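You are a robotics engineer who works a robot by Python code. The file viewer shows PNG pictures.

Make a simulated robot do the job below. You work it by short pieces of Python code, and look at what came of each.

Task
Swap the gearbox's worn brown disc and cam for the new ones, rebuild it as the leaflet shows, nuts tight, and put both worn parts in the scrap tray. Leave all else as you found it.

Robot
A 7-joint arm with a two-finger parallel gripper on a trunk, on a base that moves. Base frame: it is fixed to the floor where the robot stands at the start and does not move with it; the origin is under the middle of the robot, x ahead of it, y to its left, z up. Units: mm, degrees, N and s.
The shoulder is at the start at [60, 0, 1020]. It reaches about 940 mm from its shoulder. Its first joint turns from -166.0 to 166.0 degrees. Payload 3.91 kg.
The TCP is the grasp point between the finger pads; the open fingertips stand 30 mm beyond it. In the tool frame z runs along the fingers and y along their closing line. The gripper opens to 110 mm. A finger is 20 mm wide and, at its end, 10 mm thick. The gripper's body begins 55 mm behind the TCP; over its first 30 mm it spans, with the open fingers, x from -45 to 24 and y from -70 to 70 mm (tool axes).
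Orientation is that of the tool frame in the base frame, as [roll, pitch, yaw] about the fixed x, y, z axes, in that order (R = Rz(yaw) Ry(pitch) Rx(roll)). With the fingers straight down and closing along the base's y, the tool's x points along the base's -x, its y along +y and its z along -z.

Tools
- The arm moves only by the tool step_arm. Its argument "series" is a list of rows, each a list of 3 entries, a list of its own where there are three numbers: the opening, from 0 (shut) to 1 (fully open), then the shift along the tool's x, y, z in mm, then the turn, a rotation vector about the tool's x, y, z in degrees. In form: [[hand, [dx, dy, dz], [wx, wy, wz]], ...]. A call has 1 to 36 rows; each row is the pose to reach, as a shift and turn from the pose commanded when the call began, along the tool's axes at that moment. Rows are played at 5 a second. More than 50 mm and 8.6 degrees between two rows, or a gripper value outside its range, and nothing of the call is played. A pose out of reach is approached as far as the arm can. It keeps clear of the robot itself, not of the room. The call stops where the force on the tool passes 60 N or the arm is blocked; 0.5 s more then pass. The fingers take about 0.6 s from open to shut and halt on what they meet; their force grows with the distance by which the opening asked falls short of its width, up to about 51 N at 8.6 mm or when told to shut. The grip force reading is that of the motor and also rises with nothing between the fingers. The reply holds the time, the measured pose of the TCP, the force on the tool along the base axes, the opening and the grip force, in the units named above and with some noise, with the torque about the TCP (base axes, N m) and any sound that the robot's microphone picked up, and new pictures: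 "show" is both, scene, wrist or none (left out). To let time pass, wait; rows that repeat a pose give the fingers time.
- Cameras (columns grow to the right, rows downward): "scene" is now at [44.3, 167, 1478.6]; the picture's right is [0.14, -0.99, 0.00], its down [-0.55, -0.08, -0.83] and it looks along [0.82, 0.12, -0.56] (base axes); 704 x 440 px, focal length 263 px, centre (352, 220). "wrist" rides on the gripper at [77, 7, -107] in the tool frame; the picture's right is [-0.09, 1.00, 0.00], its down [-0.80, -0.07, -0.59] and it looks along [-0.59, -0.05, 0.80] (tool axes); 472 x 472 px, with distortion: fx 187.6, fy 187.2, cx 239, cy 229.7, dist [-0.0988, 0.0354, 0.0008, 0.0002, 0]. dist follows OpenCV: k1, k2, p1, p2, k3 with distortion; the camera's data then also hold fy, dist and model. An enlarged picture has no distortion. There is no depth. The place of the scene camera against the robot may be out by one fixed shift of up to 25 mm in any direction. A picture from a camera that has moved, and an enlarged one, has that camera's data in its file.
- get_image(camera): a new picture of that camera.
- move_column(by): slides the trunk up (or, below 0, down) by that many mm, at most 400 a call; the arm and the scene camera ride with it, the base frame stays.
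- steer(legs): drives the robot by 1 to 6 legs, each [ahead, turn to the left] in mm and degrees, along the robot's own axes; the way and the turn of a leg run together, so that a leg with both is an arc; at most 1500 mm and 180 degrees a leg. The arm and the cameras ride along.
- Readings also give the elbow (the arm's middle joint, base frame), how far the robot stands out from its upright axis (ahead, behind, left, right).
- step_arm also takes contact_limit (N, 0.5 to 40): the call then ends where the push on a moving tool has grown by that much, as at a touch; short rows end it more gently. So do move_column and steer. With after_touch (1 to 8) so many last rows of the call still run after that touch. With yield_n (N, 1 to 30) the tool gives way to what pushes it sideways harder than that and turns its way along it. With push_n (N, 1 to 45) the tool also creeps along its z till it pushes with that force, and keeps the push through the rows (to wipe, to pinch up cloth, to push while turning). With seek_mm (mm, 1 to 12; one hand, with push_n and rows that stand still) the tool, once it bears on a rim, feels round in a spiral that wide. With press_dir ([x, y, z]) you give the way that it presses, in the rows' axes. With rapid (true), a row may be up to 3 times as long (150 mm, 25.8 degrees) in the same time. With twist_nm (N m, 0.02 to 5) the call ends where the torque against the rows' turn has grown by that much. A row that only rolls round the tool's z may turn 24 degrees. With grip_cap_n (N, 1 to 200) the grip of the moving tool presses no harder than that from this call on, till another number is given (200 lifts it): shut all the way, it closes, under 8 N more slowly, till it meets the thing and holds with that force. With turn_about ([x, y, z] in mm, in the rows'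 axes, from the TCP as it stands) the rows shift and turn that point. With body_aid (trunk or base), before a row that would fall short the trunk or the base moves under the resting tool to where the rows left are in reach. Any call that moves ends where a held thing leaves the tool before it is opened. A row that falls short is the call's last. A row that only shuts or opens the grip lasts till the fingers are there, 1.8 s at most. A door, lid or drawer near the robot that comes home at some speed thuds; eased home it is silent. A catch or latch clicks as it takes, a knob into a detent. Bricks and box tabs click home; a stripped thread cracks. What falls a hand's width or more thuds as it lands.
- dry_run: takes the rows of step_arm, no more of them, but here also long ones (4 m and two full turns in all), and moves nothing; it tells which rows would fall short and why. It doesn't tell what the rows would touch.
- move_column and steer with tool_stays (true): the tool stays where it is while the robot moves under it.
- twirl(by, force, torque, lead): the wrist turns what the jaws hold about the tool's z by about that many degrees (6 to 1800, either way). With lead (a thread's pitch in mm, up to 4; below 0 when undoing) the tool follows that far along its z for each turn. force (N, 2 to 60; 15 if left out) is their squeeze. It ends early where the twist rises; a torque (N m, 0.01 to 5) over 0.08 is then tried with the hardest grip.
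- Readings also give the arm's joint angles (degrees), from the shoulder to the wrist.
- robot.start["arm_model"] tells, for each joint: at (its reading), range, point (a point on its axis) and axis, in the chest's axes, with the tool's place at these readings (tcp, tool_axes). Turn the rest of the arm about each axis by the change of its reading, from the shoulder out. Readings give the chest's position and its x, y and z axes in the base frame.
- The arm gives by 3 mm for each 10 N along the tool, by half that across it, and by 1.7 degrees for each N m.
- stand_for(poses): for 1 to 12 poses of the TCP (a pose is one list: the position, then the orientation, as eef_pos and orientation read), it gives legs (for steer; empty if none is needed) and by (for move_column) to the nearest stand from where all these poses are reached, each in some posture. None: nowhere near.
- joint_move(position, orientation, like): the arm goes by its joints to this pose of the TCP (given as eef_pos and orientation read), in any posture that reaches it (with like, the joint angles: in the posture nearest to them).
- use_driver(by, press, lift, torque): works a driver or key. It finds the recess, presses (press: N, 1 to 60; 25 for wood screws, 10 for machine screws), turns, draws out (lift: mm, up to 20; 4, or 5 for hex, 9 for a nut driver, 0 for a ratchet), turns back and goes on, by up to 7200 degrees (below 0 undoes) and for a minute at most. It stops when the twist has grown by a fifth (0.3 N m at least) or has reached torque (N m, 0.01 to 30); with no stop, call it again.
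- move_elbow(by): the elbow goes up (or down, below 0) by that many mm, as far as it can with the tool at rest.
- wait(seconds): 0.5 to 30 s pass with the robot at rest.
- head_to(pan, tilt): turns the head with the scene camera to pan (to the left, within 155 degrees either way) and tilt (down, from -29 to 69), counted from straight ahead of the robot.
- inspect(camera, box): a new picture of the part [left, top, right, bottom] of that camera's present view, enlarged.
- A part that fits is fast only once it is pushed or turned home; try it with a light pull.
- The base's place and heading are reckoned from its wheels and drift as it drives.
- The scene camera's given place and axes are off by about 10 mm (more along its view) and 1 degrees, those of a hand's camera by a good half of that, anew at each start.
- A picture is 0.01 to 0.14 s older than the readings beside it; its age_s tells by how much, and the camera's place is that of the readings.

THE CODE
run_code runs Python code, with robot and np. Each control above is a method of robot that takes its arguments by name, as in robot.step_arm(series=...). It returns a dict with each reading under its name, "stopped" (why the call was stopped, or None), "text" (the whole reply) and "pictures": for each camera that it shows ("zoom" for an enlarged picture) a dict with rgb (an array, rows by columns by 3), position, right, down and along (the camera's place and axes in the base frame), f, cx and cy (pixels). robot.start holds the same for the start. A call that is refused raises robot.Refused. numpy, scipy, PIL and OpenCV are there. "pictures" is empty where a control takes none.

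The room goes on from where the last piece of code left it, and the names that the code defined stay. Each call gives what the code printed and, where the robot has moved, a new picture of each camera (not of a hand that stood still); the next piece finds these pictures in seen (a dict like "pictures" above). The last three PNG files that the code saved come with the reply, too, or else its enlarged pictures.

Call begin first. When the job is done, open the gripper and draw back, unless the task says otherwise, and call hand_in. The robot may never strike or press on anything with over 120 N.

Request:
begin()

```text
The code runs in /workdir/runs/start0.
clock: 0.0
eef_pos: [275.1, -221.4, 1007.3]
orientation: [180.0, 0.0, -180.0]
ft_force: [0.2, 0.0, -0.1]
ft_torque: [0.01, 0.0, 0.01]
width: 109.8
grasp_force: 0.1
joint angles: [12.9, -4.6, -31.5, 132.6, -3.1, 51.4, -42.4]
elbow: [59.1, -19.3, 1401.0]
trunk travel left (down, up): [-465.0, 145.0]
robot x, y, heading: [4.0, 2.0, 0.0]
stands out: [334.0, 250.0, 258.0, 292.0]
chest position: [0.0, 0.2, 1020.0]
chest axes: [[1.0, 0.0, 0.0], [0.0, 1.0, 0.0], [0.0, 0.0, 1.0]]
head pan, tilt: [8.0, 33.8]
at 0 s; pictures: scene, wrist
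```

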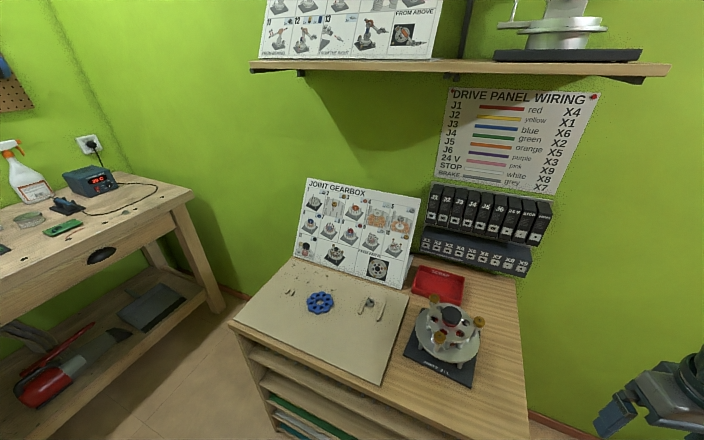

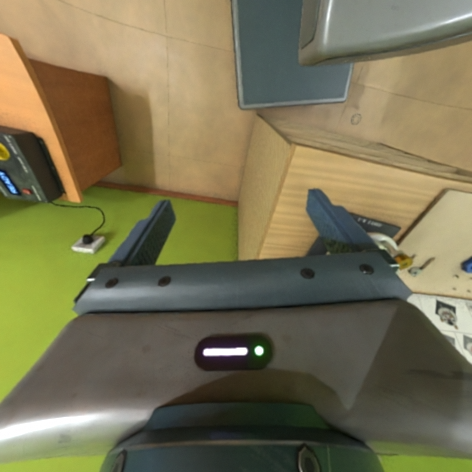

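```python
print(robot.start.keys())
print(robot.start['arm_model'])
for k,v in robot.start['pictures'].items():
    print(k,{a:b for a,b in v.items() if a!='rgb'})
r=robot.inspect(camera='scene',box=[285,170,430,295])
r=robot.inspect(camera='scene',box=[390,260,500,395])
r=robot.inspect(camera='scene',box=[270,265,400,345])
print(r['text'])
```

```text
dict_keys(['stopped', 'text', 'clock', 'eef_pos', 'orientation', 'ft_force', 'ft_torque', 'width', 'grasp_force', 'joint angles', 'elbow', 'trunk travel left (down, up)', 'robot x, y, heading', 'stands out', 'chest position', 'chest axes', 'head pan, tilt', 'pictures', 'arm_model'])
{'at': [12.93, -4.61, -31.49, 132.55, -3.09, 51.42, -42.41], 'range': [[-164.0, 164.0], [-84.0, 118.0], [-147.0, 147.0], [2.0, 147.0], [-164.0, 164.0], [-115.0, 115.0], [-172.0, 172.0]], 'point': [[60.0, 0.0, -159.9], [60.0, 0.0, 0.1], [51.1, 2.0, 113.7], [57.1, -19.6, 381.4], [137.8, -96.1, 341.1], [275.1, -221.6, 192.7], [275.1, -221.6, 122.7]], 'axis': [[0.0, 0.0, -1.0], [0.2238, 0.9746, 0.0], [-0.0783, 0.018, 0.9968], [0.6983, 0.7146, 0.042], [0.5771, -0.5273, -0.6236], [0.6745, 0.7383, -0.0001], [0.0, -0.0001, -1.0]], 'slides': [False, False, False, False, False, False, False], 'tcp': [275.1, -221.6, -12.3], 'tool_axes': [[-1.0, 0.0001, 0.0], [0.0001, 1.0, -0.0001], [0.0, -0.0001, -1.0]]}
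scene {'position': array([  44.3,  167. , 1478.6]), 'right': array([ 0.1394, -0.9902,  0.    ]), 'down': array([-0.5512, -0.0776, -0.8307]), 'along': array([ 0.8226,  0.1158, -0.5567]), 'f': 262.8, 'cx': 352.0, 'cy': 220.0, 'age_s': 0.028}
wrist {'position': array([ 199.2, -213.9, 1116.5]), 'right': array([ 8.800e-02,  9.961e-01, -6.000e-04]), 'down': array([ 0.8002, -0.0704,  0.5956]), 'along': array([ 0.5932, -0.053 , -0.8033]), 'f': 187.6, 'cx': 239.0, 'cy': 229.7, 'fy': 187.2, 'dist': array([-0.0988,  0.0354,  0.0008,  0.0002,  0.    ]), 'model': 'radial', 'age_s': 0.025}
5.42 times; it has an f, cx and cy of its own
at 0 s; pictures: 002_zoom.png, 003_zoom.png, 004_zoom.png
```

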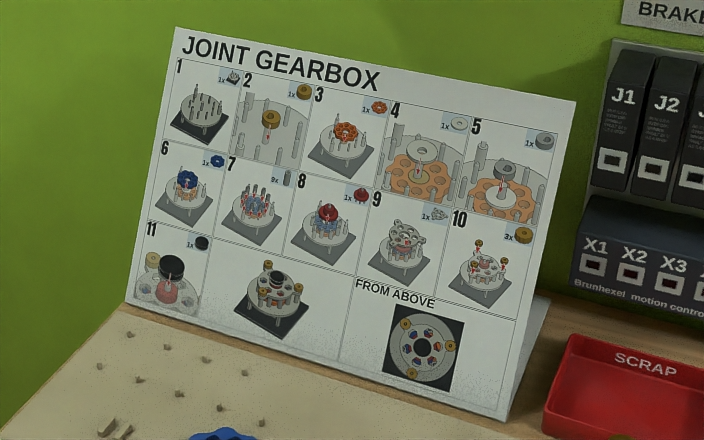

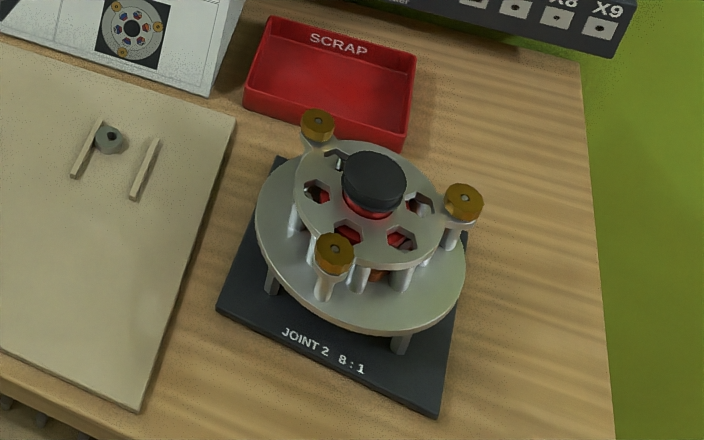

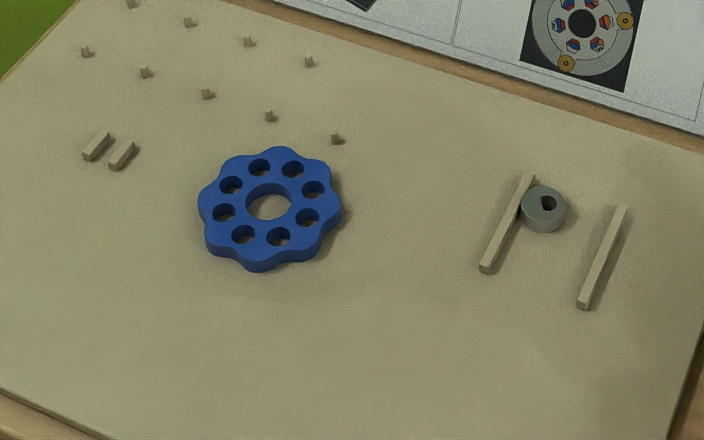

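```python
r=robot.inspect(camera='scene',box=[300,180,365,230])
r=robot.inspect(camera='scene',box=[355,190,420,240])
r=robot.inspect(camera='scene',box=[293,210,358,265])
print(r['text'])
```

```text
8.00 times; it has an f, cx and cy of its own
at 0 s; pictures: 005_zoom.png, 006_zoom.png, 007_zoom.png
```

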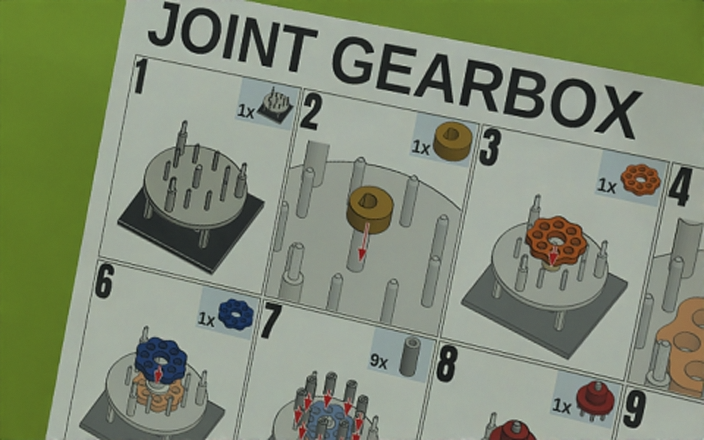

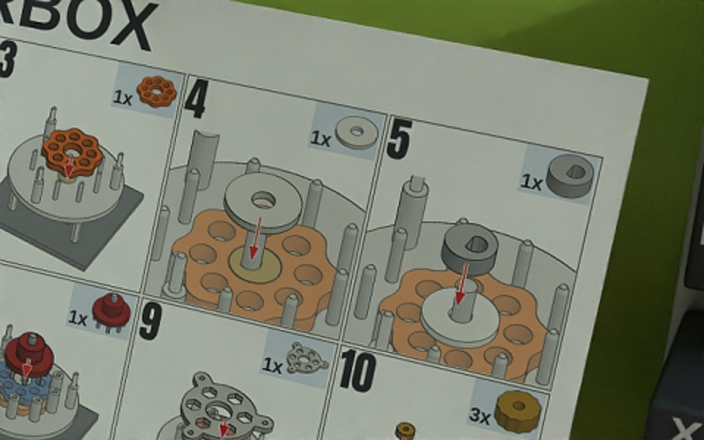

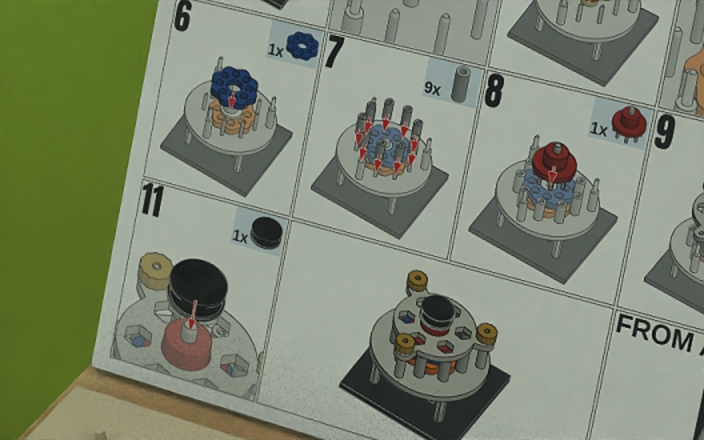

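```python
import cv2, math, time
from scipy.spatial.transform import Rotation as Rot
from PIL import Image, ImageDraw
np.set_printoptions(precision=2,suppress=True,linewidth=150)
def ray(p,u,v):
    if 'dist' in p and p['dist'] is not None:
        K=np.array([[p['f'],0,p['cx']],[0,p.get('fy',p['f']),p['cy']],[0,0,1.]])
        x,y=cv2.undistortPointsIter(np.array([[[u,v]]],float),K,np.array(p['dist'],float),None,None,(cv2.TERM_CRITERIA_COUNT|cv2.TERM_CRITERIA_EPS,50,1e-9))[0,0]
    else:
        x=(u-p['cx'])/p['f']; y=(v-p['cy'])/p.get('fy',p['f'])
    d=np.array(p['along'])+x*np.array(p['right'])+y*np.array(p['down'])
    return np.array(p['position'],float),d/np.linalg.norm(d)
def hit(p,u,v,z):
    o,d=ray(p,u,v); return o+d*(z-o[2])/d[2]
def tri(obs):
    A=np.zeros((3,3));b=np.zeros(3);rs=[]
    for p,u,v in obs:
        o,d=ray(p,u,v);M=np.eye(3)-np.outer(d,d);A+=M;b+=M@o;rs.append((o,M))
    X=np.linalg.solve(A,b)
    return X,[round(float(np.linalg.norm(M@(X-o))),2) for o,M in rs]
def proj(p,X):
    X=np.atleast_2d(np.array(X,float))-np.array(p['position'])
    z=X@np.array(p['along']);x=X@np.array(p['right'])/z;y=X@np.array(p['down'])/z
    if 'dist' in p and p['dist'] is not None:
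        k1,k2,p1,p2,k3=p['dist'];r2=x*x+y*y;s=1+k1*r2+k2*r2*r2+k3*r2**3
        x,y=x*s+2*p1*x*y+p2*(r2+2*x*x),y*s+p1*(r2+2*y*y)+2*p2*x*y
    return np.stack([p['f']*x+p['cx'],p.get('fy',p['f'])*y+p['cy']],-1)
S0=robot.start['pictures']['scene'];W0=robot.start['pictures']['wrist']
print(tri([(S0,320,302),(W0,469,264)]))
print(tri([(S0,370,303),(W0,414,271)]))
for n,(u,v) in dict(matFL=(233,319),matFR=(381,385),matBR=(409,296),matBL=(293,257),tabFL=(228,323),tabBR=(516,279),tabR=(528,438),gb=(447,335)).items():
    print(n,hit(S0,u,v,760))
r=robot.inspect(camera='scene',box=[350,225,415,290])
```

```text
(array([578.76, 341.57, 803.86]), [8.53, 8.53])
(array([570.99, 184.74, 828.3 ]), [3.42, 3.42])
matFL [500.29 609.04 760.  ]
matFR [372.13 138.88 760.  ]
matBR [669.57  57.52 760.  ]
matBL [805.62 516.01 760.  ]
tabFL [484.77 617.09 760.  ]
tabBR [ 804.14 -335.36  760.  ]
tabR [ 308.9  -185.85  760.  ]
gb [537.67 -48.61 760.  ]
at 0 s; pictures: 008_zoom.png
```

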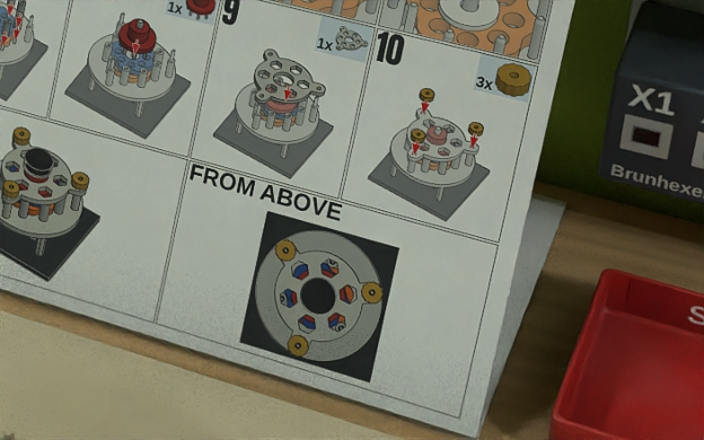

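```python
R0=np.diag([-1.,1,-1])
def Rz(a): return Rot.from_euler('z',a,degrees=True).as_matrix()
def RD(yaw=0,tilt=0): # tilt about tool y
    return Rz(yaw)@R0@Rot.from_euler('y',tilt,degrees=True).as_matrix()
class St: pass
S=St(); S.last=robot.start; S.hand=1.0
def Rof(r): return Rot.from_euler('xyz',r['orientation'],degrees=True).as_matrix()
def upd(r):
    if 'eef_pos' in r: S.last=r
    return r
def pos(): return np.array(S.last['eef_pos'],float)
def Rm(): return Rof(S.last)
def yawof(R): 
    M=R@R0.T; return math.degrees(math.atan2(M[1,0]-M[0,1],M[0,0]+M[1,1]))
def st(r=None,tag=''):
    r=r or S.last
    R=Rof(r)
    print(tag,'t',r['clock'],'p',r['eef_pos'],'yaw %.1f'%yawof(R),'z',R[:,2].round(3).tolist(),'F',r['ft_force'],'T',r['ft_torque'],'w',r['width'],'g',r['grasp_force'],'STOP:'+str(r['stopped']) if r['stopped'] else '', ('SOUND '+str(r.get('sound'))) if r.get('sound') else '')
def rows_to(p,R,hand,step=40,rstep=8,p0=None,Rc=None,hold=0):
    p0=pos() if p0 is None else p0; Rc=Rm() if Rc is None else Rc
    d=Rc.T@(np.array(p,float)-p0); w=Rot.from_matrix(Rc.T@R).as_rotvec(degrees=True)
    n=max(1,int(np.ceil(np.linalg.norm(d)/step)),int(np.ceil(np.linalg.norm(w)/rstep)))
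    rows=[[hand,(d*i/n).tolist(),(w*i/n).tolist()] for i in range(1,n+1)]
    return rows+[rows[-1]]*hold
def move(p,R=None,hand=None,step=40,rstep=8,hold=0,quiet=False,**kw):
    R=Rm() if R is None else R
    if hand is not None: S.hand=hand
    while True:
        rows=rows_to(p,R,S.hand,step,rstep,hold=hold)
        r=upd(robot.step_arm(series=rows[:36],**kw))
        if r['stopped'] or len(rows)<=36: break
    if not quiet or r['stopped']: st(r)
    return r
def pic(cam='wrist'):
    r=robot.get_image(camera=cam); return r['pictures'][cam]
def zoom(box,cam='wrist'):
    r=robot.inspect(camera=cam,box=[int(round(b)) for b in box]); return r['pictures']['zoom']
def save(p,name):
    Image.fromarray(np.asarray(p['rgb'] if isinstance(p,dict) else p).astype(np.uint8)).save(name)
r=move([275,-221,1100],RD(0))
r=move([480,-30,1100],RD(0),hold=2)
print(r['text'])
```

```text
t 1.1 p [274.3, -219.7, 1100.3] yaw 0.0 z [-0.0, 0.0, -1.0] F [-0.7, 0.2, 0.3] T [0.0, -0.02, 0.0] w 109.8 g 0.0  
 t 3.4 p [479.6, -33.7, 1101.2] yaw 0.0 z [-0.0, 0.0, -1.0] F [-0.5, -0.2, 0.8] T [0.01, 0.0, 0.01] w 109.8 g 0.0  
clock: 3.4
eef_pos: [479.6, -33.7, 1101.2]
orientation: [180.0, 0.0, -180.0]
ft_force: [-0.5, -0.2, 0.8]
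mean force: [0.17, 0.16, 0.2]
ft_torque: [0.01, 0.0, 0.01]
width: 109.8
grasp_force: 0.0
joint angles: [-2.7, 6.7, -8.0, 104.1, 1.0, 69.3, -5.6]
elbow: [140.9, 0.8, 1392.3]
joints allow a turn about the tool's z of: [180.0, -170.0]
trunk travel left (down, up): [-465.0, 145.0]
robot x, y, heading: [4.0, 2.0, 0.0]
stands out: [526.0, 250.0, 258.0, 258.0]
chest position: [-0.1, 0.2, 1020.0]
chest axes: [[1.0, 0.0, 0.0001], [0.0, 1.0, 0.0], [-0.0001, 0.0, 1.0]]
head pan, tilt: [8.0, 33.8]
at 3 s; pictures: scene, wrist
```

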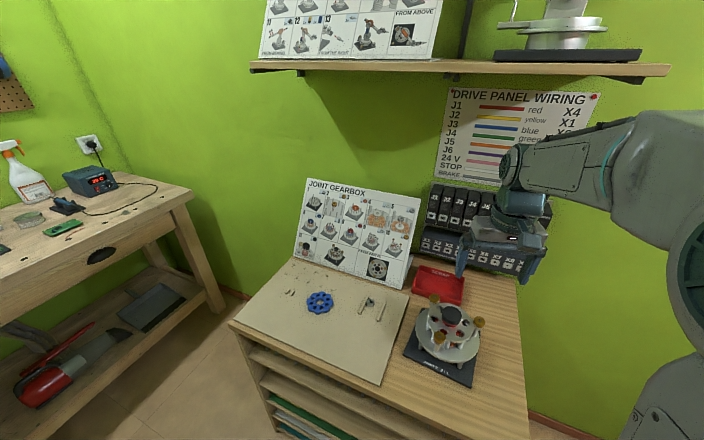

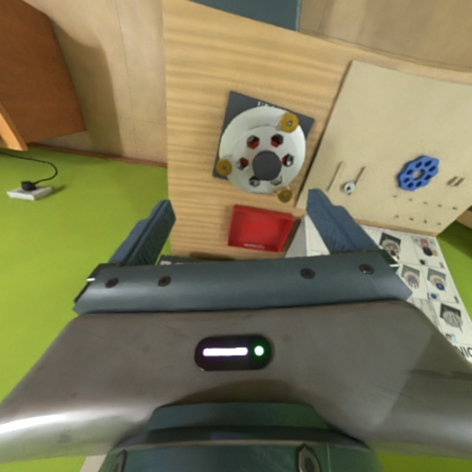

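```python
for i in range(3):
    r=upd(robot.wait(seconds=0.5)); st(r)
A0=pic(); Az=zoom([205,85,325,205])
Az2=zoom([310,100,472,262])
print({a:b for a,b in Az.items() if a!='rgb'},Az['rgb'].shape)
```

```text
t 3.9 p [479.7, -33.8, 1101.1] yaw 0.0 z [-0.0, 0.0, -1.0] F [0.3, 0.2, -0.2] T [0.04, 0.03, -0.02] w 109.8 g 0.0  
 t 4.4 p [479.7, -33.8, 1101.1] yaw 0.0 z [-0.0, 0.0, -1.0] F [-0.7, -0.8, -0.8] T [0.01, -0.02, 0.0] w 109.8 g 0.1  
 t 4.9 p [479.7, -33.8, 1101.1] yaw 0.0 z [-0.0, 0.0, -1.0] F [-0.1, 0.9, -0.2] T [-0.01, -0.01, 0.01] w 109.8 g 0.1  
{'position': array([ 403.5,  -25.2, 1208. ]), 'right': array([0.09, 1.  , 0.  ]), 'down': array([ 0.8 , -0.07,  0.59]), 'along': array([ 0.59, -0.05, -0.8 ]), 'f': 682.1, 'cx': 134.7, 'cy': 562.4, 'age_s': 0.028} (472, 472, 3)
at 5 s; pictures: scene, wrist, 016_zoom.png, 017_zoom.png
```

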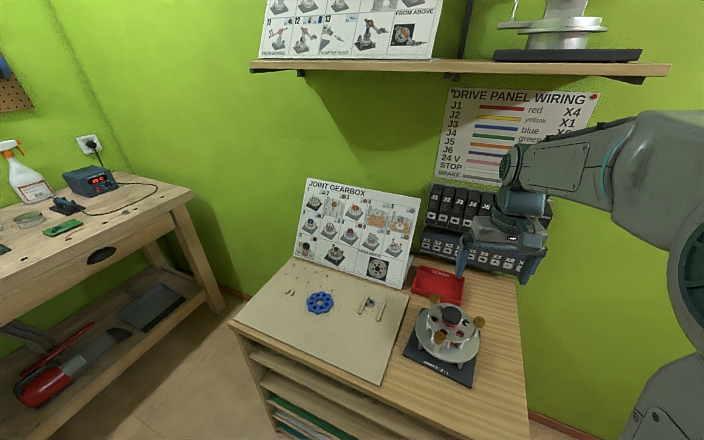

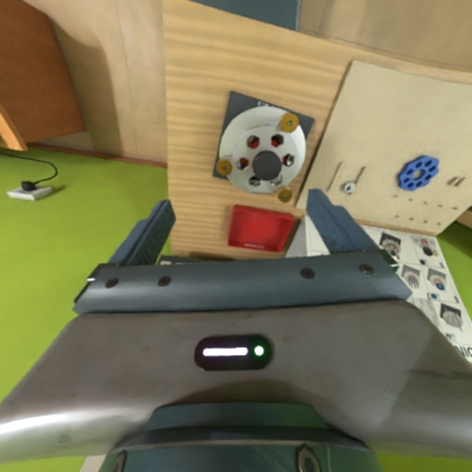

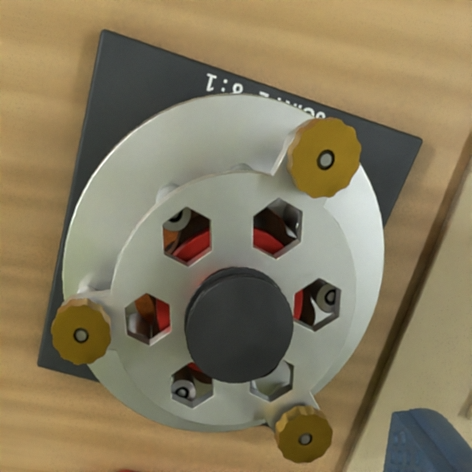

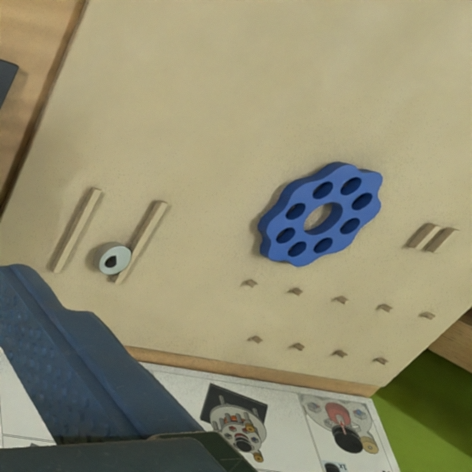

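```python
r=move([520,250,1080],RD(0),hold=2)
B0=pic(); 
Bz=zoom([160,80,400,270])
Bz2=zoom([40,70,200,230])
```

```text
t 7.1 p [521.2, 252.6, 1080.0] yaw 0.0 z [0.0, -0.002, -1.0] F [0.2, -0.4, 0.0] T [-0.05, 0.01, 0.0] w 109.8 g 0.1
at 7 s; pictures: scene, wrist, 021_zoom.png, 022_zoom.png
```

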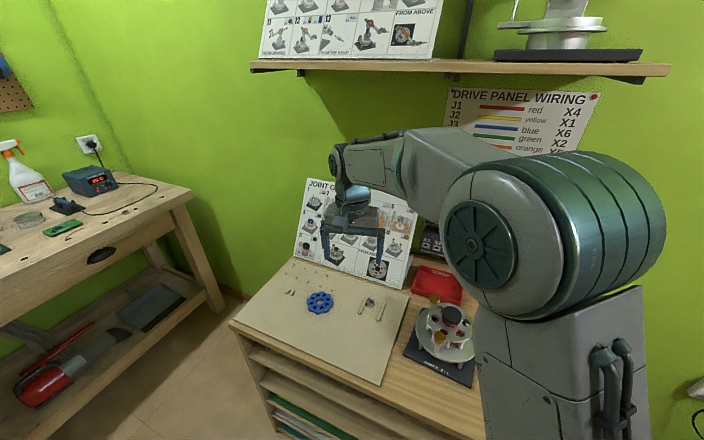

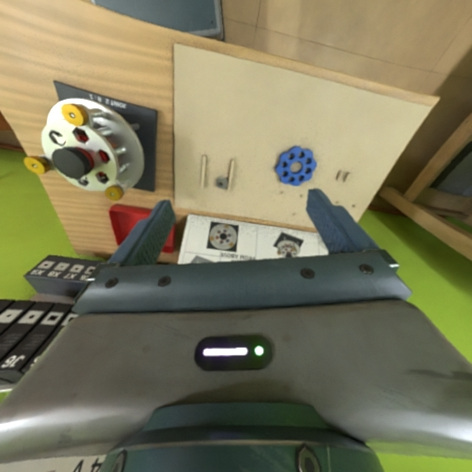

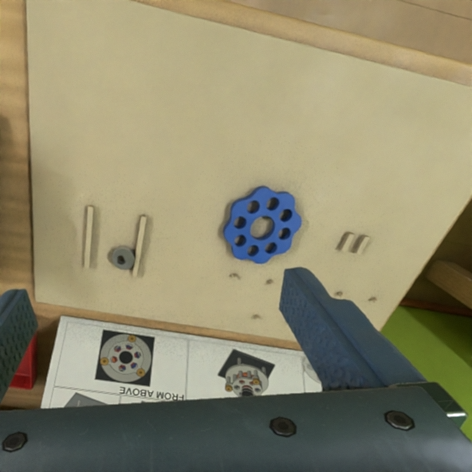

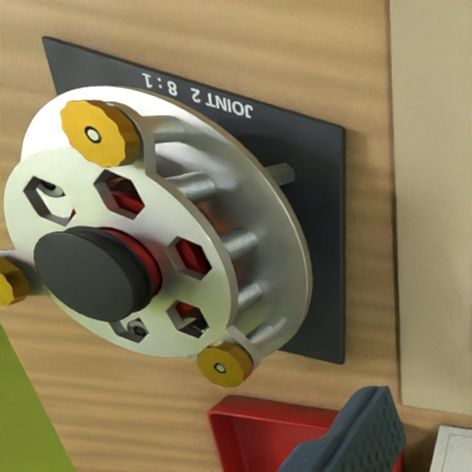

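```python
for n,o in dict(
 nutA=[(Az,325,159),(Bz2,92,134)],
 nutB=[(Az,304,439),(Bz2,220,368)],
 plateFL=[(Az,422,137),(Bz2,345,127)],
 plateFR=[(Az,103,30),(Bz2,42,36)],
 knob=[(Az,239,330),(Bz2,83,275)],
 disc=[(Az2,323,216),(Bz,261,227)],
 cam=[(Az2,115,260),(Bz,121,257)],
 peg=[(Az2,248,284),(Bz,234,275)],
 peg5=[(Az2,427,316),(Bz,373,299)],
 matFR=[(A0,352,61),(B0,175,44)],
 ).items(): print(n,*tri(o))
for n,(u,v) in dict(p9=(379,361),p6=(255,340),rail=(430,236),longa=(95,190),longb=(160,204)).items(): print(n,hit(Az2,u,v,815))
print(hit(B0,438,99,812),hit(A0,262,228,812))
```

```text
nutA [438.98  42.92 916.92] [0.64, 0.64]
nutB [553.19  41.92 916.17] [0.55, 0.55]
plateFL [447.2  115.44 809.4 ] [0.48, 0.48]
plateFR [391.14 -37.63 813.95] [0.89, 0.89]
knob [494.55   9.86 929.27] [1.1, 1.1]
disc [568.76 362.2  821.94] [0.4, 0.4]
cam [589.2  210.27 823.72] [1.66, 1.66]
peg [628.17 338.66 811.13] [1.76, 1.76]
peg5 [674.22 510.44 813.41] [1.61, 1.61]
matFR [365.14 169.36 804.72] [1.1, 1.1]
p9 [722.91 494.97 815.  ]
p6 [687.6  366.54 815.  ]
rail [596.97 464.02 815.  ]
longa [535.6  184.97 815.  ]
longb [550.99 237.98 815.  ]
[471.19 600.48 812.  ] [695.01  10.11 812.  ]
at 7 s; pictures: none, as the robot has not moved
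```

```python
def zoomat(X,half=40,cam='wrist',ref=None):
    ref=ref or pic(cam)
    u,v=proj(ref,X)[0]
    H,W=ref['rgb'].shape[:2]
    hw=half*W/H
    u=min(max(u,hw),W-hw); v=min(max(v,half),H-half)
    return zoom([u-hw,v-half,u+hw,v+half],cam)
r=move([520,10,1080],RD(0))
r=move([500,10,1000],RD(0),hold=2)
C0=pic()
Cz=zoomat([496,9,917],90,ref=C0)
Cz2=zoomat([439,43,917],39,ref=C0)
Cs=zoomat([496,9,890],30,'scene')
```

```text
 t 9.0 p [519.0, 11.4, 1076.8] yaw 0.0 z [-0.0, 0.002, -1.0] F [-0.7, -0.2, -0.4] T [0.0, 0.02, -0.02] w 109.8 g 0.1  
 t 10.0 p [500.1, 9.0, 1000.4] yaw 0.0 z [-0.0, 0.0, -1.0] F [0.3, 0.9, 0.4] T [-0.01, -0.04, -0.02] w 109.8 g 0.1
at 10 s; pictures: scene, wrist, 027_zoom.png, 028_zoom.png, 030_zoom.png
```

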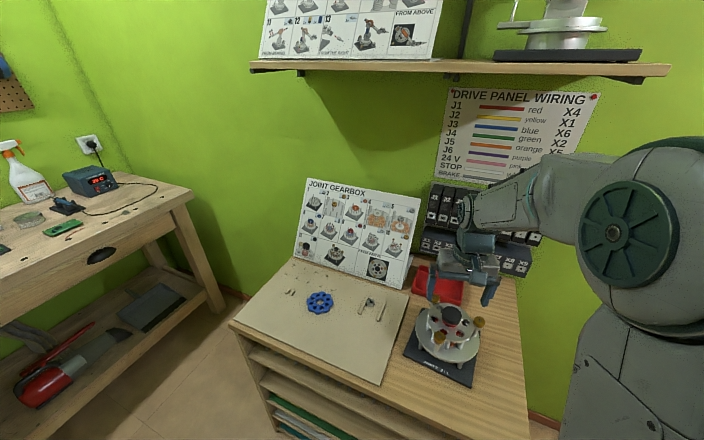

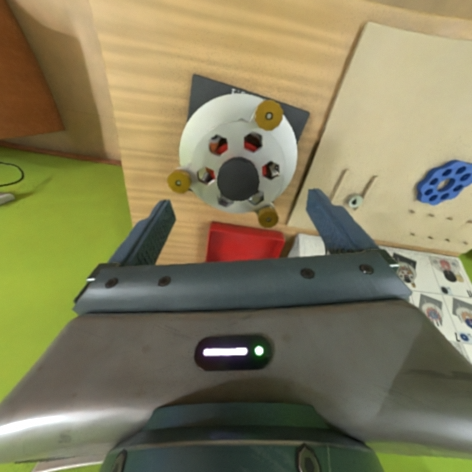

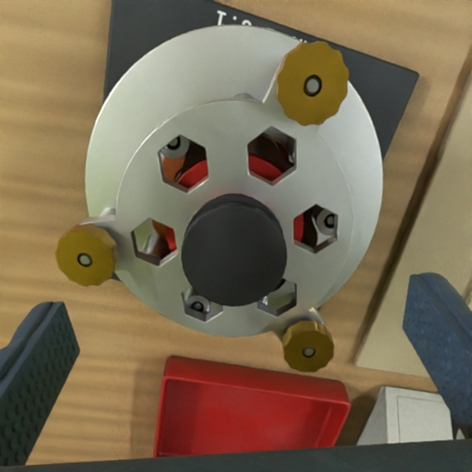

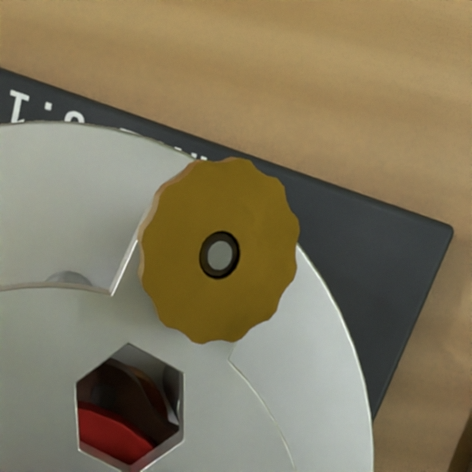

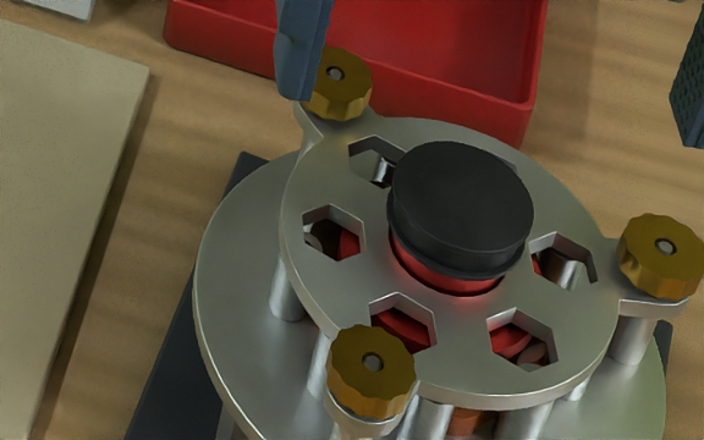

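```python
def rel(d,w=(0,0,0),hold=1,**kw):
    # d in base axes
    R=Rm(); row=[S.hand,(R.T@np.array(d,float)).tolist(),(R.T@np.array(w,float)).tolist()]
    return upd(robot.step_arm(series=[row]*(1+hold),**kw))
p0=pos()
for ax in (1,0,2):
  for s in (0.5,0.5,0.5,0.5,-0.5,-0.5,-0.5,-0.5):
    d=np.zeros(3); d[ax]=s
    r=rel(d); print(d,pos()-p0,r['orientation'],r['clock'])
```

```text
[0.  0.5 0. ] [0.3 0.1 0.2] [180.0, 0.0, -180.0] 10.4
[0.  0.5 0. ] [0.7 0.5 2.2] [180.0, 0.0, -180.0] 10.9
[0.  0.5 0. ] [0.8 2.5 0.5] [180.0, 0.0, -180.0] 11.5
[0.  0.5 0. ] [0.7 2.4 0.5] [180.0, 0.0, -180.0] 11.9
[ 0.  -0.5  0. ] [0.8 0.2 0.5] [180.0, 0.0, -180.0] 12.7
[ 0.  -0.5  0. ] [0.9 0.2 0.5] [180.0, 0.0, -180.0] 13.2
[ 0.  -0.5  0. ] [0.8 0.7 1. ] [180.0, 0.0, -180.0] 13.7
[ 0.  -0.5  0. ] [0.8 0.8 1. ] [180.0, 0.0, -180.0] 14.2
[0.5 0.  0. ] [0.6 0.  0.3] [180.0, 0.0, -180.0] 14.7
[0.5 0.  0. ] [ 2.1 -1.3  1. ] [180.0, 0.0, -180.0] 15.3
[0.5 0.  0. ] [ 1.9 -1.3  1. ] [180.0, 0.0, -180.0] 15.7
[0.5 0.  0. ] [ 3.3 -0.3  0.9] [180.0, 0.0, -180.0] 16.3
[-0.5  0.   0. ] [ 3.1 -0.3  0.9] [180.0, 0.0, -180.0] 16.7
[-0.5  0.   0. ] [ 1.1 -0.6  2.7] [180.0, 0.0, -180.0] 17.3
[-0.5  0.   0. ] [1.4 0.  1.7] [180.0, 0.0, -180.0] 18.0
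[-0.5  0.   0. ] [1.5 0.  1.8] [180.0, 0.0, -180.0] 18.5
[0.  0.  0.5] [1.5 0.  1.8] [180.0, 0.0, -180.0] 19.0
[0.  0.  0.5] [0.8 0.5 3.2] [180.0, 0.0, -180.0] 19.5
[0.  0.  0.5] [0.8 0.5 3.2] [180.0, 0.0, -180.0] 20.0
[0.  0.  0.5] [0.8 0.5 3.2] [180.0, 0.0, -180.0] 20.5
[ 0.   0.  -0.5] [ 0.  -0.1  2.3] [180.0, 0.0, -180.0] 21.1
[ 0.   0.  -0.5] [ 0.2 -0.1  2.4] [180.0, 0.0, -180.0] 21.5
[ 0.   0.  -0.5] [ 0.2 -0.1  2.4] [180.0, 0.0, -180.0] 22.0
[ 0.   0.  -0.5] [ 0.2 -0.1  2.4] [180.0, 0.0, -180.0] 22.5
at 23 s; pictures: scene, wrist
```

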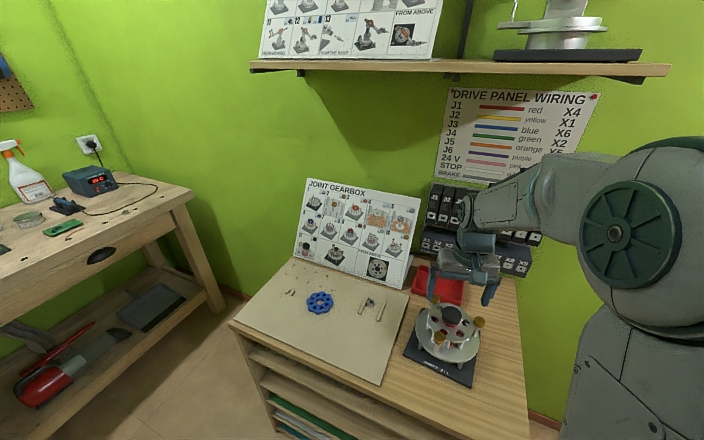

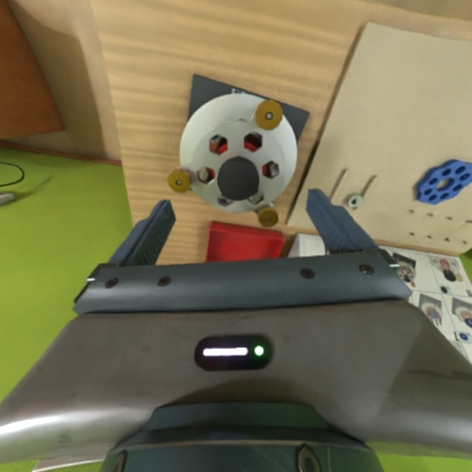

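```python
def gray(p): return cv2.cvtColor(np.asarray(p['rgb']).astype(np.uint8),cv2.COLOR_RGB2GRAY).astype(np.float32)
def studc(p,u,v,rad=40):
    rgb=np.asarray(p['rgb']).astype(np.float32)
    b=cv2.GaussianBlur(rgb[...,2],(0,0),0.8)
    H,W=b.shape
    u0,v0=int(max(0,u-rad)),int(max(0,v-rad))
    sub=b[v0:int(v+rad),u0:int(u+rad)]
    th=(np.percentile(sub,30)+np.percentile(sub,99.5))/2
    n,lab,stt,cen=cv2.connectedComponentsWithStats((sub>th).astype(np.uint8))
    best=None
    for i in range(1,n):
        x,y,w,h,a=stt[i]
        if a<20 or x==0 or y==0 or x+w==sub.shape[1] or y+h==sub.shape[0]: continue
        dd=np.hypot(cen[i][0]+u0-u,cen[i][1]+v0-v)
        if best is None or dd<best[0]: best=(dd,cen[i][0]+u0,cen[i][1]+v0,a)
    return None if best is None else best[1:]
box=[230,76,308,154]
z0=zoom(box); u0,v0,a=studc(z0,220,254); p0=pos(); print(u0,v0,a)
X0=hit(z0,u0,v0,917)
cum=np.zeros(3)
for ax in (1,0):
  for s in (0.5,0.5,0.5,0.5,-0.5,-0.5,-0.5,-0.5):
    d=np.zeros(3); d[ax]=s; cum+=d
    r=rel(d); z=zoom(box); u,v,a=studc(z,220,254)
    print(cum,'read',pos()-p0,'cam',z['position']-z0['position'],'vision',X0-hit(z0,u,v,917))
```

```text
231.0359066427289 248.04847396768403 557
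[0.  0.5 0. ] read [ 0.7  0.7 -1.3] cam [ 0.2  2.1 -1.1] vision [-0.22  1.04  0.  ]
[0. 1. 0.] read [ 0.5  0.4 -0.6] cam [-0.6  2.6 -2.2] vision [0.93 1.21 0.  ]
[0.  1.5 0. ] read [ 0.4  0.4 -0.6] cam [-0.8  2.6 -2.2] vision [0.77 1.24 0.  ]
[0. 2. 0.] read [ 0.6  1.5 -1.5] cam [ 0.3  3.2 -2.5] vision [0.62 2.35 0.  ]
[0.  1.5 0. ] read [ 0.6  1.4 -1.5] cam [ 0.3  3.  -2.5] vision [0.63 2.27 0.  ]
[0. 1. 0.] read [ 0.4  1.4 -0.8] cam [ 2.3  1.4 -2.4] vision [0.82 1.29 0.  ]
[0.  0.5 0. ] read [ 1.2 -0.4 -0.1] cam [ 1.   0.  -1.7] vision [0.99 0.37 0.  ]
[0. 0. 0.] read [ 1.2 -0.3 -0.1] cam [ 1.   0.1 -1.7] vision [1.01 0.39 0.  ]
[0.5 0.  0. ] read [ 1.1 -0.3 -0.1] cam [ 1.   0.1 -1.7] vision [1.   0.39 0.  ]
[1. 0. 0.] read [ 2.6  0.4 -0.4] cam [ 0.6  1.1 -2. ] vision [2.15 0.65 0.  ]
[1.5 0.  0. ] read [ 2.5  0.4 -0.5] cam [ 0.4  1.1 -2.1] vision [2.01 0.64 0.  ]
[2. 0. 0.] read [ 2.5  0.3 -0.5] cam [ 0.4  1.1 -2.1] vision [2.   0.62 0.  ]
[1.5 0.  0. ] read [ 2.5  0.4 -0.5] cam [ 0.4  1.1 -2.1] vision [2.01 0.63 0.  ]
[1. 0. 0.] read [ 1.2  0.2 -1.4] cam [-0.8  1.  -3.2] vision [0.88 0.54 0.  ]
[0.5 0.  0. ] read [ 1.3  0.2 -1.3] cam [-0.6  1.  -3.2] vision [1.06 0.54 0.  ]
[0. 0. 0.] read [-0.5 -0.6 -1. ] cam [-0.8 -0.5 -2.6] vision [ 0.19 -0.46  0.  ]
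at 31 s; pictures: scene, wrist, 085_zoom.png, 087_zoom.png, 089_zoom.png
```

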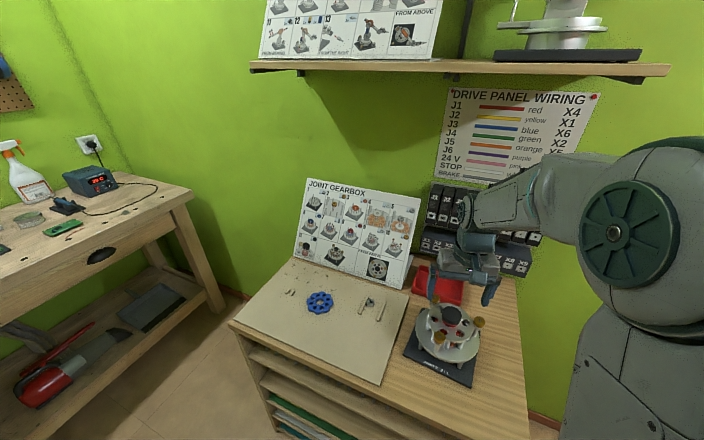

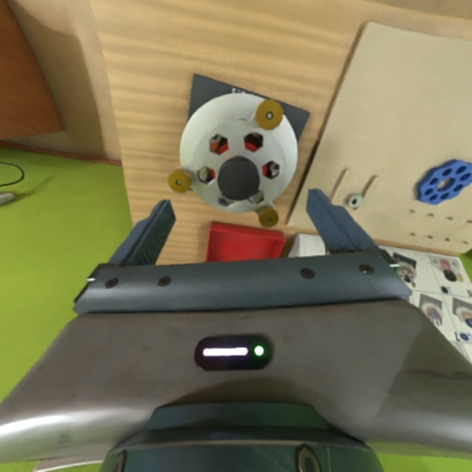

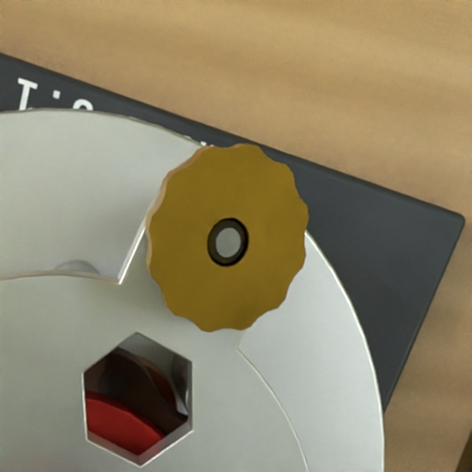

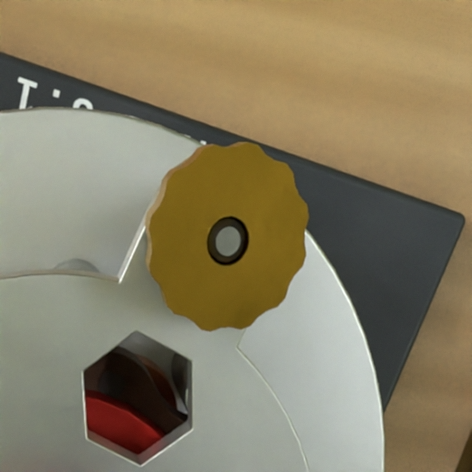

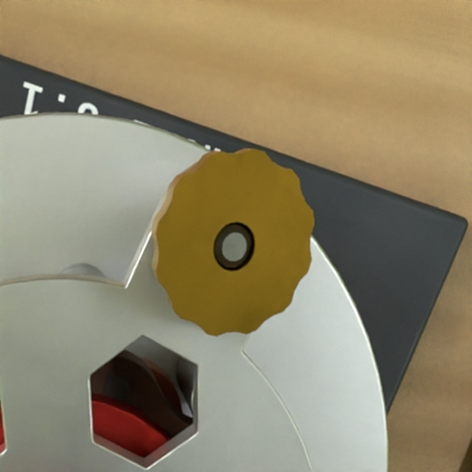

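```python
G=np.array([496.,9.])
studs=np.array([[439,43,917.],[553,42,917.],[497,-57,917.]])
CAL=[]
def grab(studs):
    ref=pic(); out=[]
    for X in studs:
        z=zoomat(X,39,ref=ref)
        u,v=proj(z,X)[0]
        c=studc(z,u,v,55) if (0<u<472 and 0<v<472) else None
        out.append((z,c,(u,v)))
    return ref,out
poses=[(0,20,0,1000),(0,60,30,1030),(40,25,0,1000),(80,30,0,1010),(120,30,0,1000),(160,30,0,1020),(100,60,-30,1040),(20,0,-40,1040),(-40,25,0,1000),(-80,30,0,1010),(-120,30,0,1000),(-155,30,0,1020),(-100,60,30,1040),(-20,30,10,990),(0,30,0,1000)]
for yaw,dx,dy,z in poses:
    o=Rz(yaw)@np.array([dx,dy,0])
    r=move([G[0]+o[0],G[1]+o[1],z],RD(yaw),hold=3,quiet=True)
    if r['stopped']: break
    ref,out=grab(studs)
    CAL.append((r,ref,out))
    print(yaw,r['eef_pos'],r['orientation'],[None if c is None else (round(c[0]-uv[0]),round(c[1]-uv[1]),int(c[2])) for z,c,uv in out])
tiles=[]
for r,ref,out in CAL:
    col=[]
    for z,c,uv in out:
        im=np.ascontiguousarray(z['rgb']).astype(np.uint8).copy()
        u,v=(c[:2] if c else uv)
        cv2.circle(im,(int(round(u)),int(round(v))),2,(255,0,0),-1)
        col.append(cv2.getRectSubPix(im,(90,90),(float(u),float(v))))
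    tiles.append(np.vstack(col))
save(np.hstack(tiles),'cal.png')
```

```text
0 [515.9, 9.9, 1000.7] [180.0, 0.0, -180.0] [(-7, 2, 659), (-4, -4, 215), (0, -11, 393)]
0 [557.1, 38.4, 1030.2] [180.0, 0.0, -180.0] [(-3, 17, 774), (-1, 7, 242), (2, 0, 391)]
40 [514.5, 24.5, 998.7] [180.0, 0.1, -139.9] [(-24, -3, 503), (-15, 0, 80), (-14, -8, 574)]
80 [501.8, 39.8, 1009.6] [-179.9, 0.0, -100.2] [(-18, -19, 355), (-21, -14, 222), (-16, -26, 744)]
120 [480.8, 34.0, 1001.0] [179.6, 0.1, -60.0] [(-13, -35, 310), (-25, -41, 357), None]
160 [467.2, 18.4, 1019.6] [180.0, -0.2, -19.9] [(-6, -38, 254), None, None]
100 [517.7, 76.3, 1040.6] [179.8, 0.3, -80.2] [(-12, -25, 316), None, (-8, -33, 805)]
20 [510.2, -30.6, 1039.6] [-180.0, 0.3, -160.0] [(-19, 6, 343), (-13, 2, 132), (-8, -2, 206)]
-40 [514.2, -7.1, 1000.1] [-179.6, 0.1, 140.3] [(13, 15, 734), (9, 8, 330), (6, 0, 302)]
-80 [500.5, -20.7, 1009.6] [179.8, -0.2, 99.8] [(27, -8, 549), (28, -10, 399), (15, -10, 263)]
-120 [481.2, -17.6, 1000.2] [179.9, -0.2, 60.2] [(27, -23, 425), (37, -36, 672), (20, -19, 300)]
-155 [468.4, -3.7, 1021.2] [179.7, 0.2, 24.7] [(8, -34, 293), None, (8, -32, 326)]
-100 [515.0, -55.0, 1038.2] [-179.8, 0.0, 80.3] [(20, -28, 454), (28, -42, 122), (14, -22, 225)]
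-20 [527.9, 8.7, 991.2] [179.9, -0.1, 160.0] [(13, 15, 858), (8, 2, 286), (11, -6, 368)]
0 [525.0, 8.6, 999.2] [-179.9, 0.1, -180.0] [(0, 2, 737), (1, -3, 262), (5, -11, 416)]
at 59 s; pictures: scene, wrist, cal.png
```

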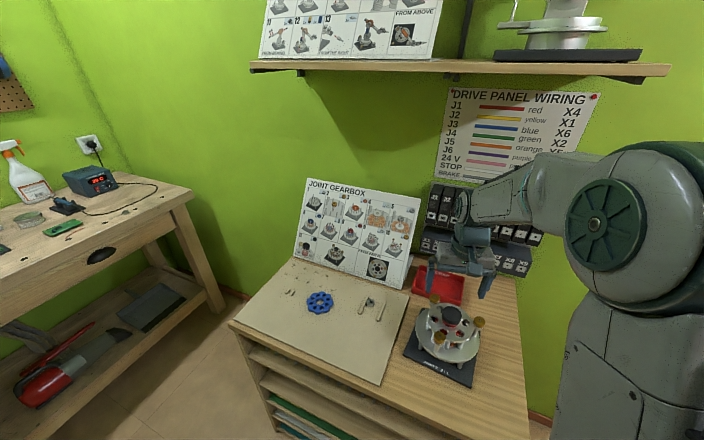

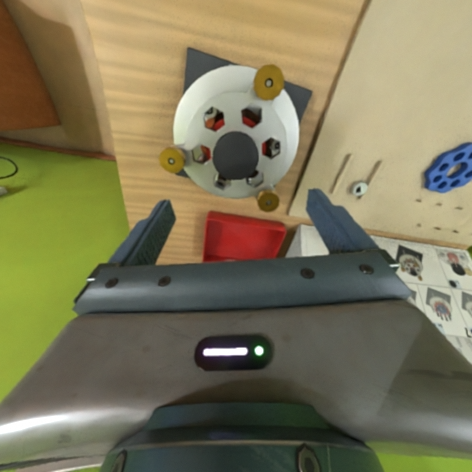

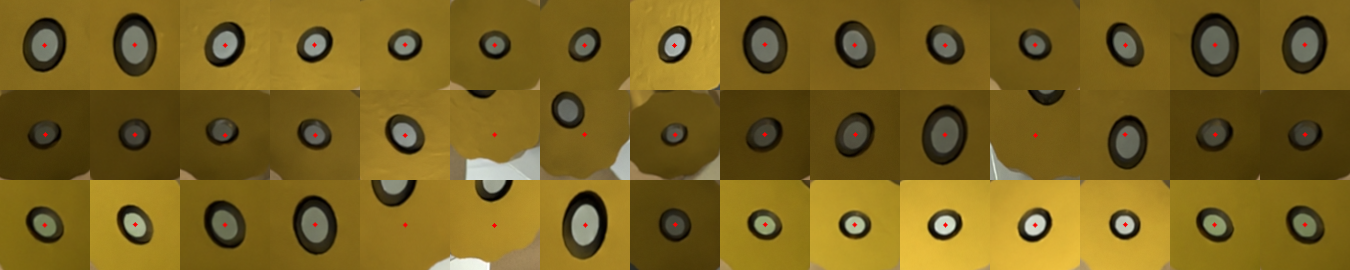

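```python
from scipy.optimize import least_squares
def camR(p): return np.array([p['right'],p['down'],p['along']],float).T
# nominal mount from data
Ms=[];ts=[]
for r,ref,out in CAL:
    R=Rof(r); Ms.append(R.T@camR(ref)); ts.append(R.T@(np.array(ref['position'])-np.array(r['eef_pos'])))
ts=np.array(ts); Mr=Rot.from_matrix(np.array(Ms)); M0=Mr.mean()
print('t',ts.mean(0),ts.std(0),'rot scatter',(Mr*M0.inv()).as_rotvec(degrees=True).std(0))
T0=ts.mean(0); M0m=M0.as_matrix()
def studc2(p,u,v,rad=45):
    rgb=np.asarray(p['rgb']).astype(np.float32)
    b=cv2.GaussianBlur(rgb[...,2],(0,0),0.8)
    ui,vi=int(round(u)),int(round(v))
    val=np.median(b[vi-3:vi+4,ui-3:ui+4])
    sub=b[max(0,vi-rad):vi+rad,max(0,ui-rad):ui+rad]
    lo=np.percentile(sub,40)
    m=(b>(lo+0.62*(val-lo))).astype(np.uint8)
    n,lab,stt,cen=cv2.connectedComponentsWithStats(m)
    i=lab[vi,ui]
    if i==0 or stt[i][4]>3000: return None
    return cen[i][0],cen[i][1],stt[i][4]
def BA(OBS):
    nv=len(CAL)
    def unpack(x): return x[:3],Rot.from_rotvec(x[3:6],degrees=True).as_matrix(),x[6:15].reshape(3,3),x[15:].reshape(nv,6)
    def res(x):
        t,dM,P,E=unpack(x); o=[]
        for i,j,z,u,v in OBS:
            r=CAL[i][0]; R=Rof(r); pe=0.5*(np.array(r['eef_pos'])+np.array(CAL[i][1]['position'])-R@T0)
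            R=Rot.from_rotvec(E[i,3:],degrees=True).as_matrix()@R
            C=pe+E[i,:3]+R@(T0+t); Rc=R@M0m@dM
            q=Rc.T@(P[j]-C)
            o+=[(z['f']*q[0]/q[2]+z['cx']-u)/0.8,(z['f']*q[1]/q[2]+z['cy']-v)/0.8]
        o+=list((E[:,:3]/0.5).ravel())+list((E[:,3:]/0.06).ravel())
        return np.array(o)
    x0=np.r_[np.zeros(6),studs.ravel(),np.zeros(6*nv)]
    s=least_squares(res,x0,loss='soft_l1')
    cov=np.linalg.inv(s.jac.T@s.jac)
    return unpack(s.x),s,np.sqrt(np.diag(cov))[:15]
OBS=[(i,j,z,c[0],c[1]) for i,(r,ref,out) in enumerate(CAL) for j,(z,c,uv) in enumerate(out) if c is not None and not (i==2 and j==1) and not (i==12 and j==1)]
(t,dM,P,E),s,sd=BA(OBS)
OBS=[]
for i,(r,ref,out) in enumerate(CAL):
    R=Rof(r); pe=0.5*(np.array(r['eef_pos'])+np.array(ref['position'])-R@T0)
    R=Rot.from_rotvec(E[i,3:],degrees=True).as_matrix()@R
    C=pe+E[i,:3]+R@(T0+t); Rc=R@M0m@dM
    for j,(z,c,uv) in enumerate(out):
        q=Rc.T@(P[j]-C); u,v=z['f']*q[0]/q[2]+z['cx'],z['f']*q[1]/q[2]+z['cy']
        c=studc2(z,u,v)
        if c: OBS.append((i,j,z,c[0],c[1]))
(t,dM,P,E),s,sd=BA(OBS)
print(len(OBS),'t',t,'rot',s.x[3:6],'\nP',P,'\nsd',sd)
print('px res',np.abs(s.fun[:2*len(OBS)]).mean()*0.8,'E std',E.std(0)); print(E)
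print('centre',P.mean(0),[np.linalg.norm(P[i]-P[(i+1)%3]) for i in range(3)])
```

```text
t [  77.48    7.28 -108.  ] [0.85 1.08 0.91] rot scatter [0.09 0.07 0.07]
45 t [ -2.45  -1.84 -62.8 ] rot [-0.13  0.54 -0.34] 
P [[442.63  40.97 978.22]
 [557.14  41.44 977.92]
 [500.28 -57.95 978.23]] 
sd [ 0.52  0.53 41.07  0.11  0.26  0.32  0.47  0.46 40.79  0.42  0.53 40.79  0.49  0.43 40.79]
px res 0.16557980597764285 E std [0.38 0.43 0.22 0.   0.   0.03]
[[ 0.91 -0.29 -0.04 -0.   -0.    0.01]
 [-0.15  0.51  0.08 -0.    0.01  0.  ]
 [ 0.04  0.24  0.48  0.   -0.   -0.01]
 [ 0.13 -0.34 -0.3  -0.    0.    0.05]
 [-0.52  0.49 -0.24  0.    0.   -0.01]
 [-0.25  0.46  0.12  0.    0.   -0.08]
 [-0.04 -0.73 -0.08 -0.01 -0.    0.01]
 [-0.25 -0.29  0.   -0.    0.01 -0.  ]
 [ 0.    0.23 -0.26  0.01 -0.   -0.  ]
 [-0.03  0.18 -0.17 -0.    0.    0.04]
 [-0.02  0.82  0.05  0.    0.    0.02]
 [ 0.25 -0.44 -0.06 -0.   -0.    0.02]
 [ 0.14 -0.25 -0.06 -0.   -0.    0.  ]
 [-0.47 -0.4   0.27  0.   -0.   -0.05]
 [ 0.78 -0.    0.33  0.   -0.   -0.03]]
centre [500.02   8.15 978.12] [np.float64(114.51723784884358), np.float64(114.50880900077351), np.float64(114.49892623568117)]
at 59 s; pictures: none, as the robot has not moved
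```

```python
studs=P.copy(); studs[:,2]=915.3
G=P.mean(0)[:2]
def RT(yaw,rx,ry): return RD(yaw)@Rot.from_rotvec([rx,ry,0],degrees=True).as_matrix()
for yaw,rx,ry in [(0,0,22),(0,0,-22),(0,24,0),(0,-24,0),(0,18,18),(0,-18,18),(0,0,28)]:
    R=RT(yaw,rx,ry)
    p=np.array([G[0],G[1],916])-R[:,2]*115-R[:,0]*25
    r=move(p,R,hold=3,quiet=True)
    if r['stopped']: break
    ref,out=grab(studs)
    CAL.append((r,ref,out))
    print(rx,ry,r['eef_pos'],r['orientation'],[None if c is None else (round(c[0]-uv[0]),round(c[1]-uv[1]),int(c[2])) for z,c,uv in out])
    for j,(z,c,uv) in enumerate(out):
        if c is not None:
            c=studc2(z,c[0],c[1])
            if c: OBS.append((len(CAL)-1,j,z,c[0],c[1]))
move([525,8,1020],RD(0))
(t,dM,P,E),s,sd=BA(OBS)
print(len(OBS),'t',t,'rot',s.x[3:6],'\nP',P,'\nsd',sd)
print('px res',np.abs(s.fun[:2*len(OBS)]).max()*0.8,'E std',E.std(0)); print(E[15:])
FZ={}
for h in (0.6,0.3,0.0):
    r=move(pos(),hand=h,hold=4)
    FZ[h]=(r['width'],zoom([175,150,315,290]))
```

```text
0 22 [566.7, 7.6, 1014.0] [179.9, -22.1, 179.9] [(9, -14, 382), (3, -7, 289), (0, -15, 320)]
0 -22 [481.1, 10.1, 1031.7] [-180.0, 22.2, 179.9] [None, (-8, -13, 209), (-10, -18, 286)]
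24 0 [523.7, 52.6, 1021.3] [-155.9, 0.0, -179.7] [(3, -27, 570), (-4, -15, 216), (-6, -21, 231)]
-24 0 [526.0, -37.6, 1021.4] [156.1, 0.2, 180.0] [(6, -22, 419), (-1, -13, 193), (-3, -24, 348)]
18 18 [559.0, 43.5, 1011.2] [-161.4, -18.0, 177.1] [(10, -15, 409), (6, -11, 146), (2, -14, 249)]
-18 18 [559.4, -28.5, 1013.4] [161.2, -17.5, -177.2] [(1, -13, 348), (-3, -8, 251), (-5, -16, 345)]
0 28 [575.9, 9.3, 1005.0] [180.0, -28.2, 179.9] [(9, -18, 344), (5, -15, 305), (4, -20, 324)]
 t 72.0 p [523.9, 8.3, 1018.1] yaw -0.1 z [0.005, -0.003, -1.0] F [-0.1, -0.6, 0.2] T [-0.02, 0.0, 0.0] w 109.8 g 0.0  
65 t [-2.84 -1.68  1.24] rot [-0.07  0.38 -0.12] 
P [[442.74  41.09 914.33]
 [557.18  41.03 913.97]
 [499.89 -58.02 914.32]] 
sd [0.45 0.39 1.38 0.09 0.16 0.23 0.41 0.37 0.64 0.39 0.39 0.63 0.35 0.42 0.63]
px res 0.6135430646029363 E std [0.38 0.5  0.19 0.01 0.01 0.03]
[[ 0.37 -0.26 -0.14 -0.   -0.01  0.05]
 [-0.17  0.15  0.19  0.01  0.    0.  ]
 [ 0.58  0.91 -0.05  0.01 -0.02 -0.03]
 [ 0.4   0.37 -0.03  0.01 -0.01 -0.01]
 [ 0.05 -0.43 -0.11 -0.01 -0.01 -0.03]
 [-0.17  0.53 -0.05  0.01  0.01  0.01]
 [-0.03 -0.19  0.02 -0.01  0.   -0.01]]
 t 73.6 p [524.0, 8.5, 1018.5] yaw -0.1 z [0.005, -0.003, -1.0] F [0.3, -1.1, 0.7] T [0.01, 0.0, -0.01] w 65.6 g 0.1  
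 t 75.0 p [524.1, 8.6, 1018.4] yaw -0.1 z [0.005, -0.003, -1.0] F [0.8, 0.1, 0.3] T [-0.01, 0.02, -0.03] w 32.7 g 0.1  
 t 76.4 p [524.1, 8.7, 1018.3] yaw -0.1 z [0.005, -0.003, -1.0] F [-0.6, 0.5, -0.7] T [-0.01, 0.02, 0.02] w 0.0 g 39.3
at 76 s; pictures: scene, wrist, 204_zoom.png, 206_zoom.png, 208_zoom.png
```

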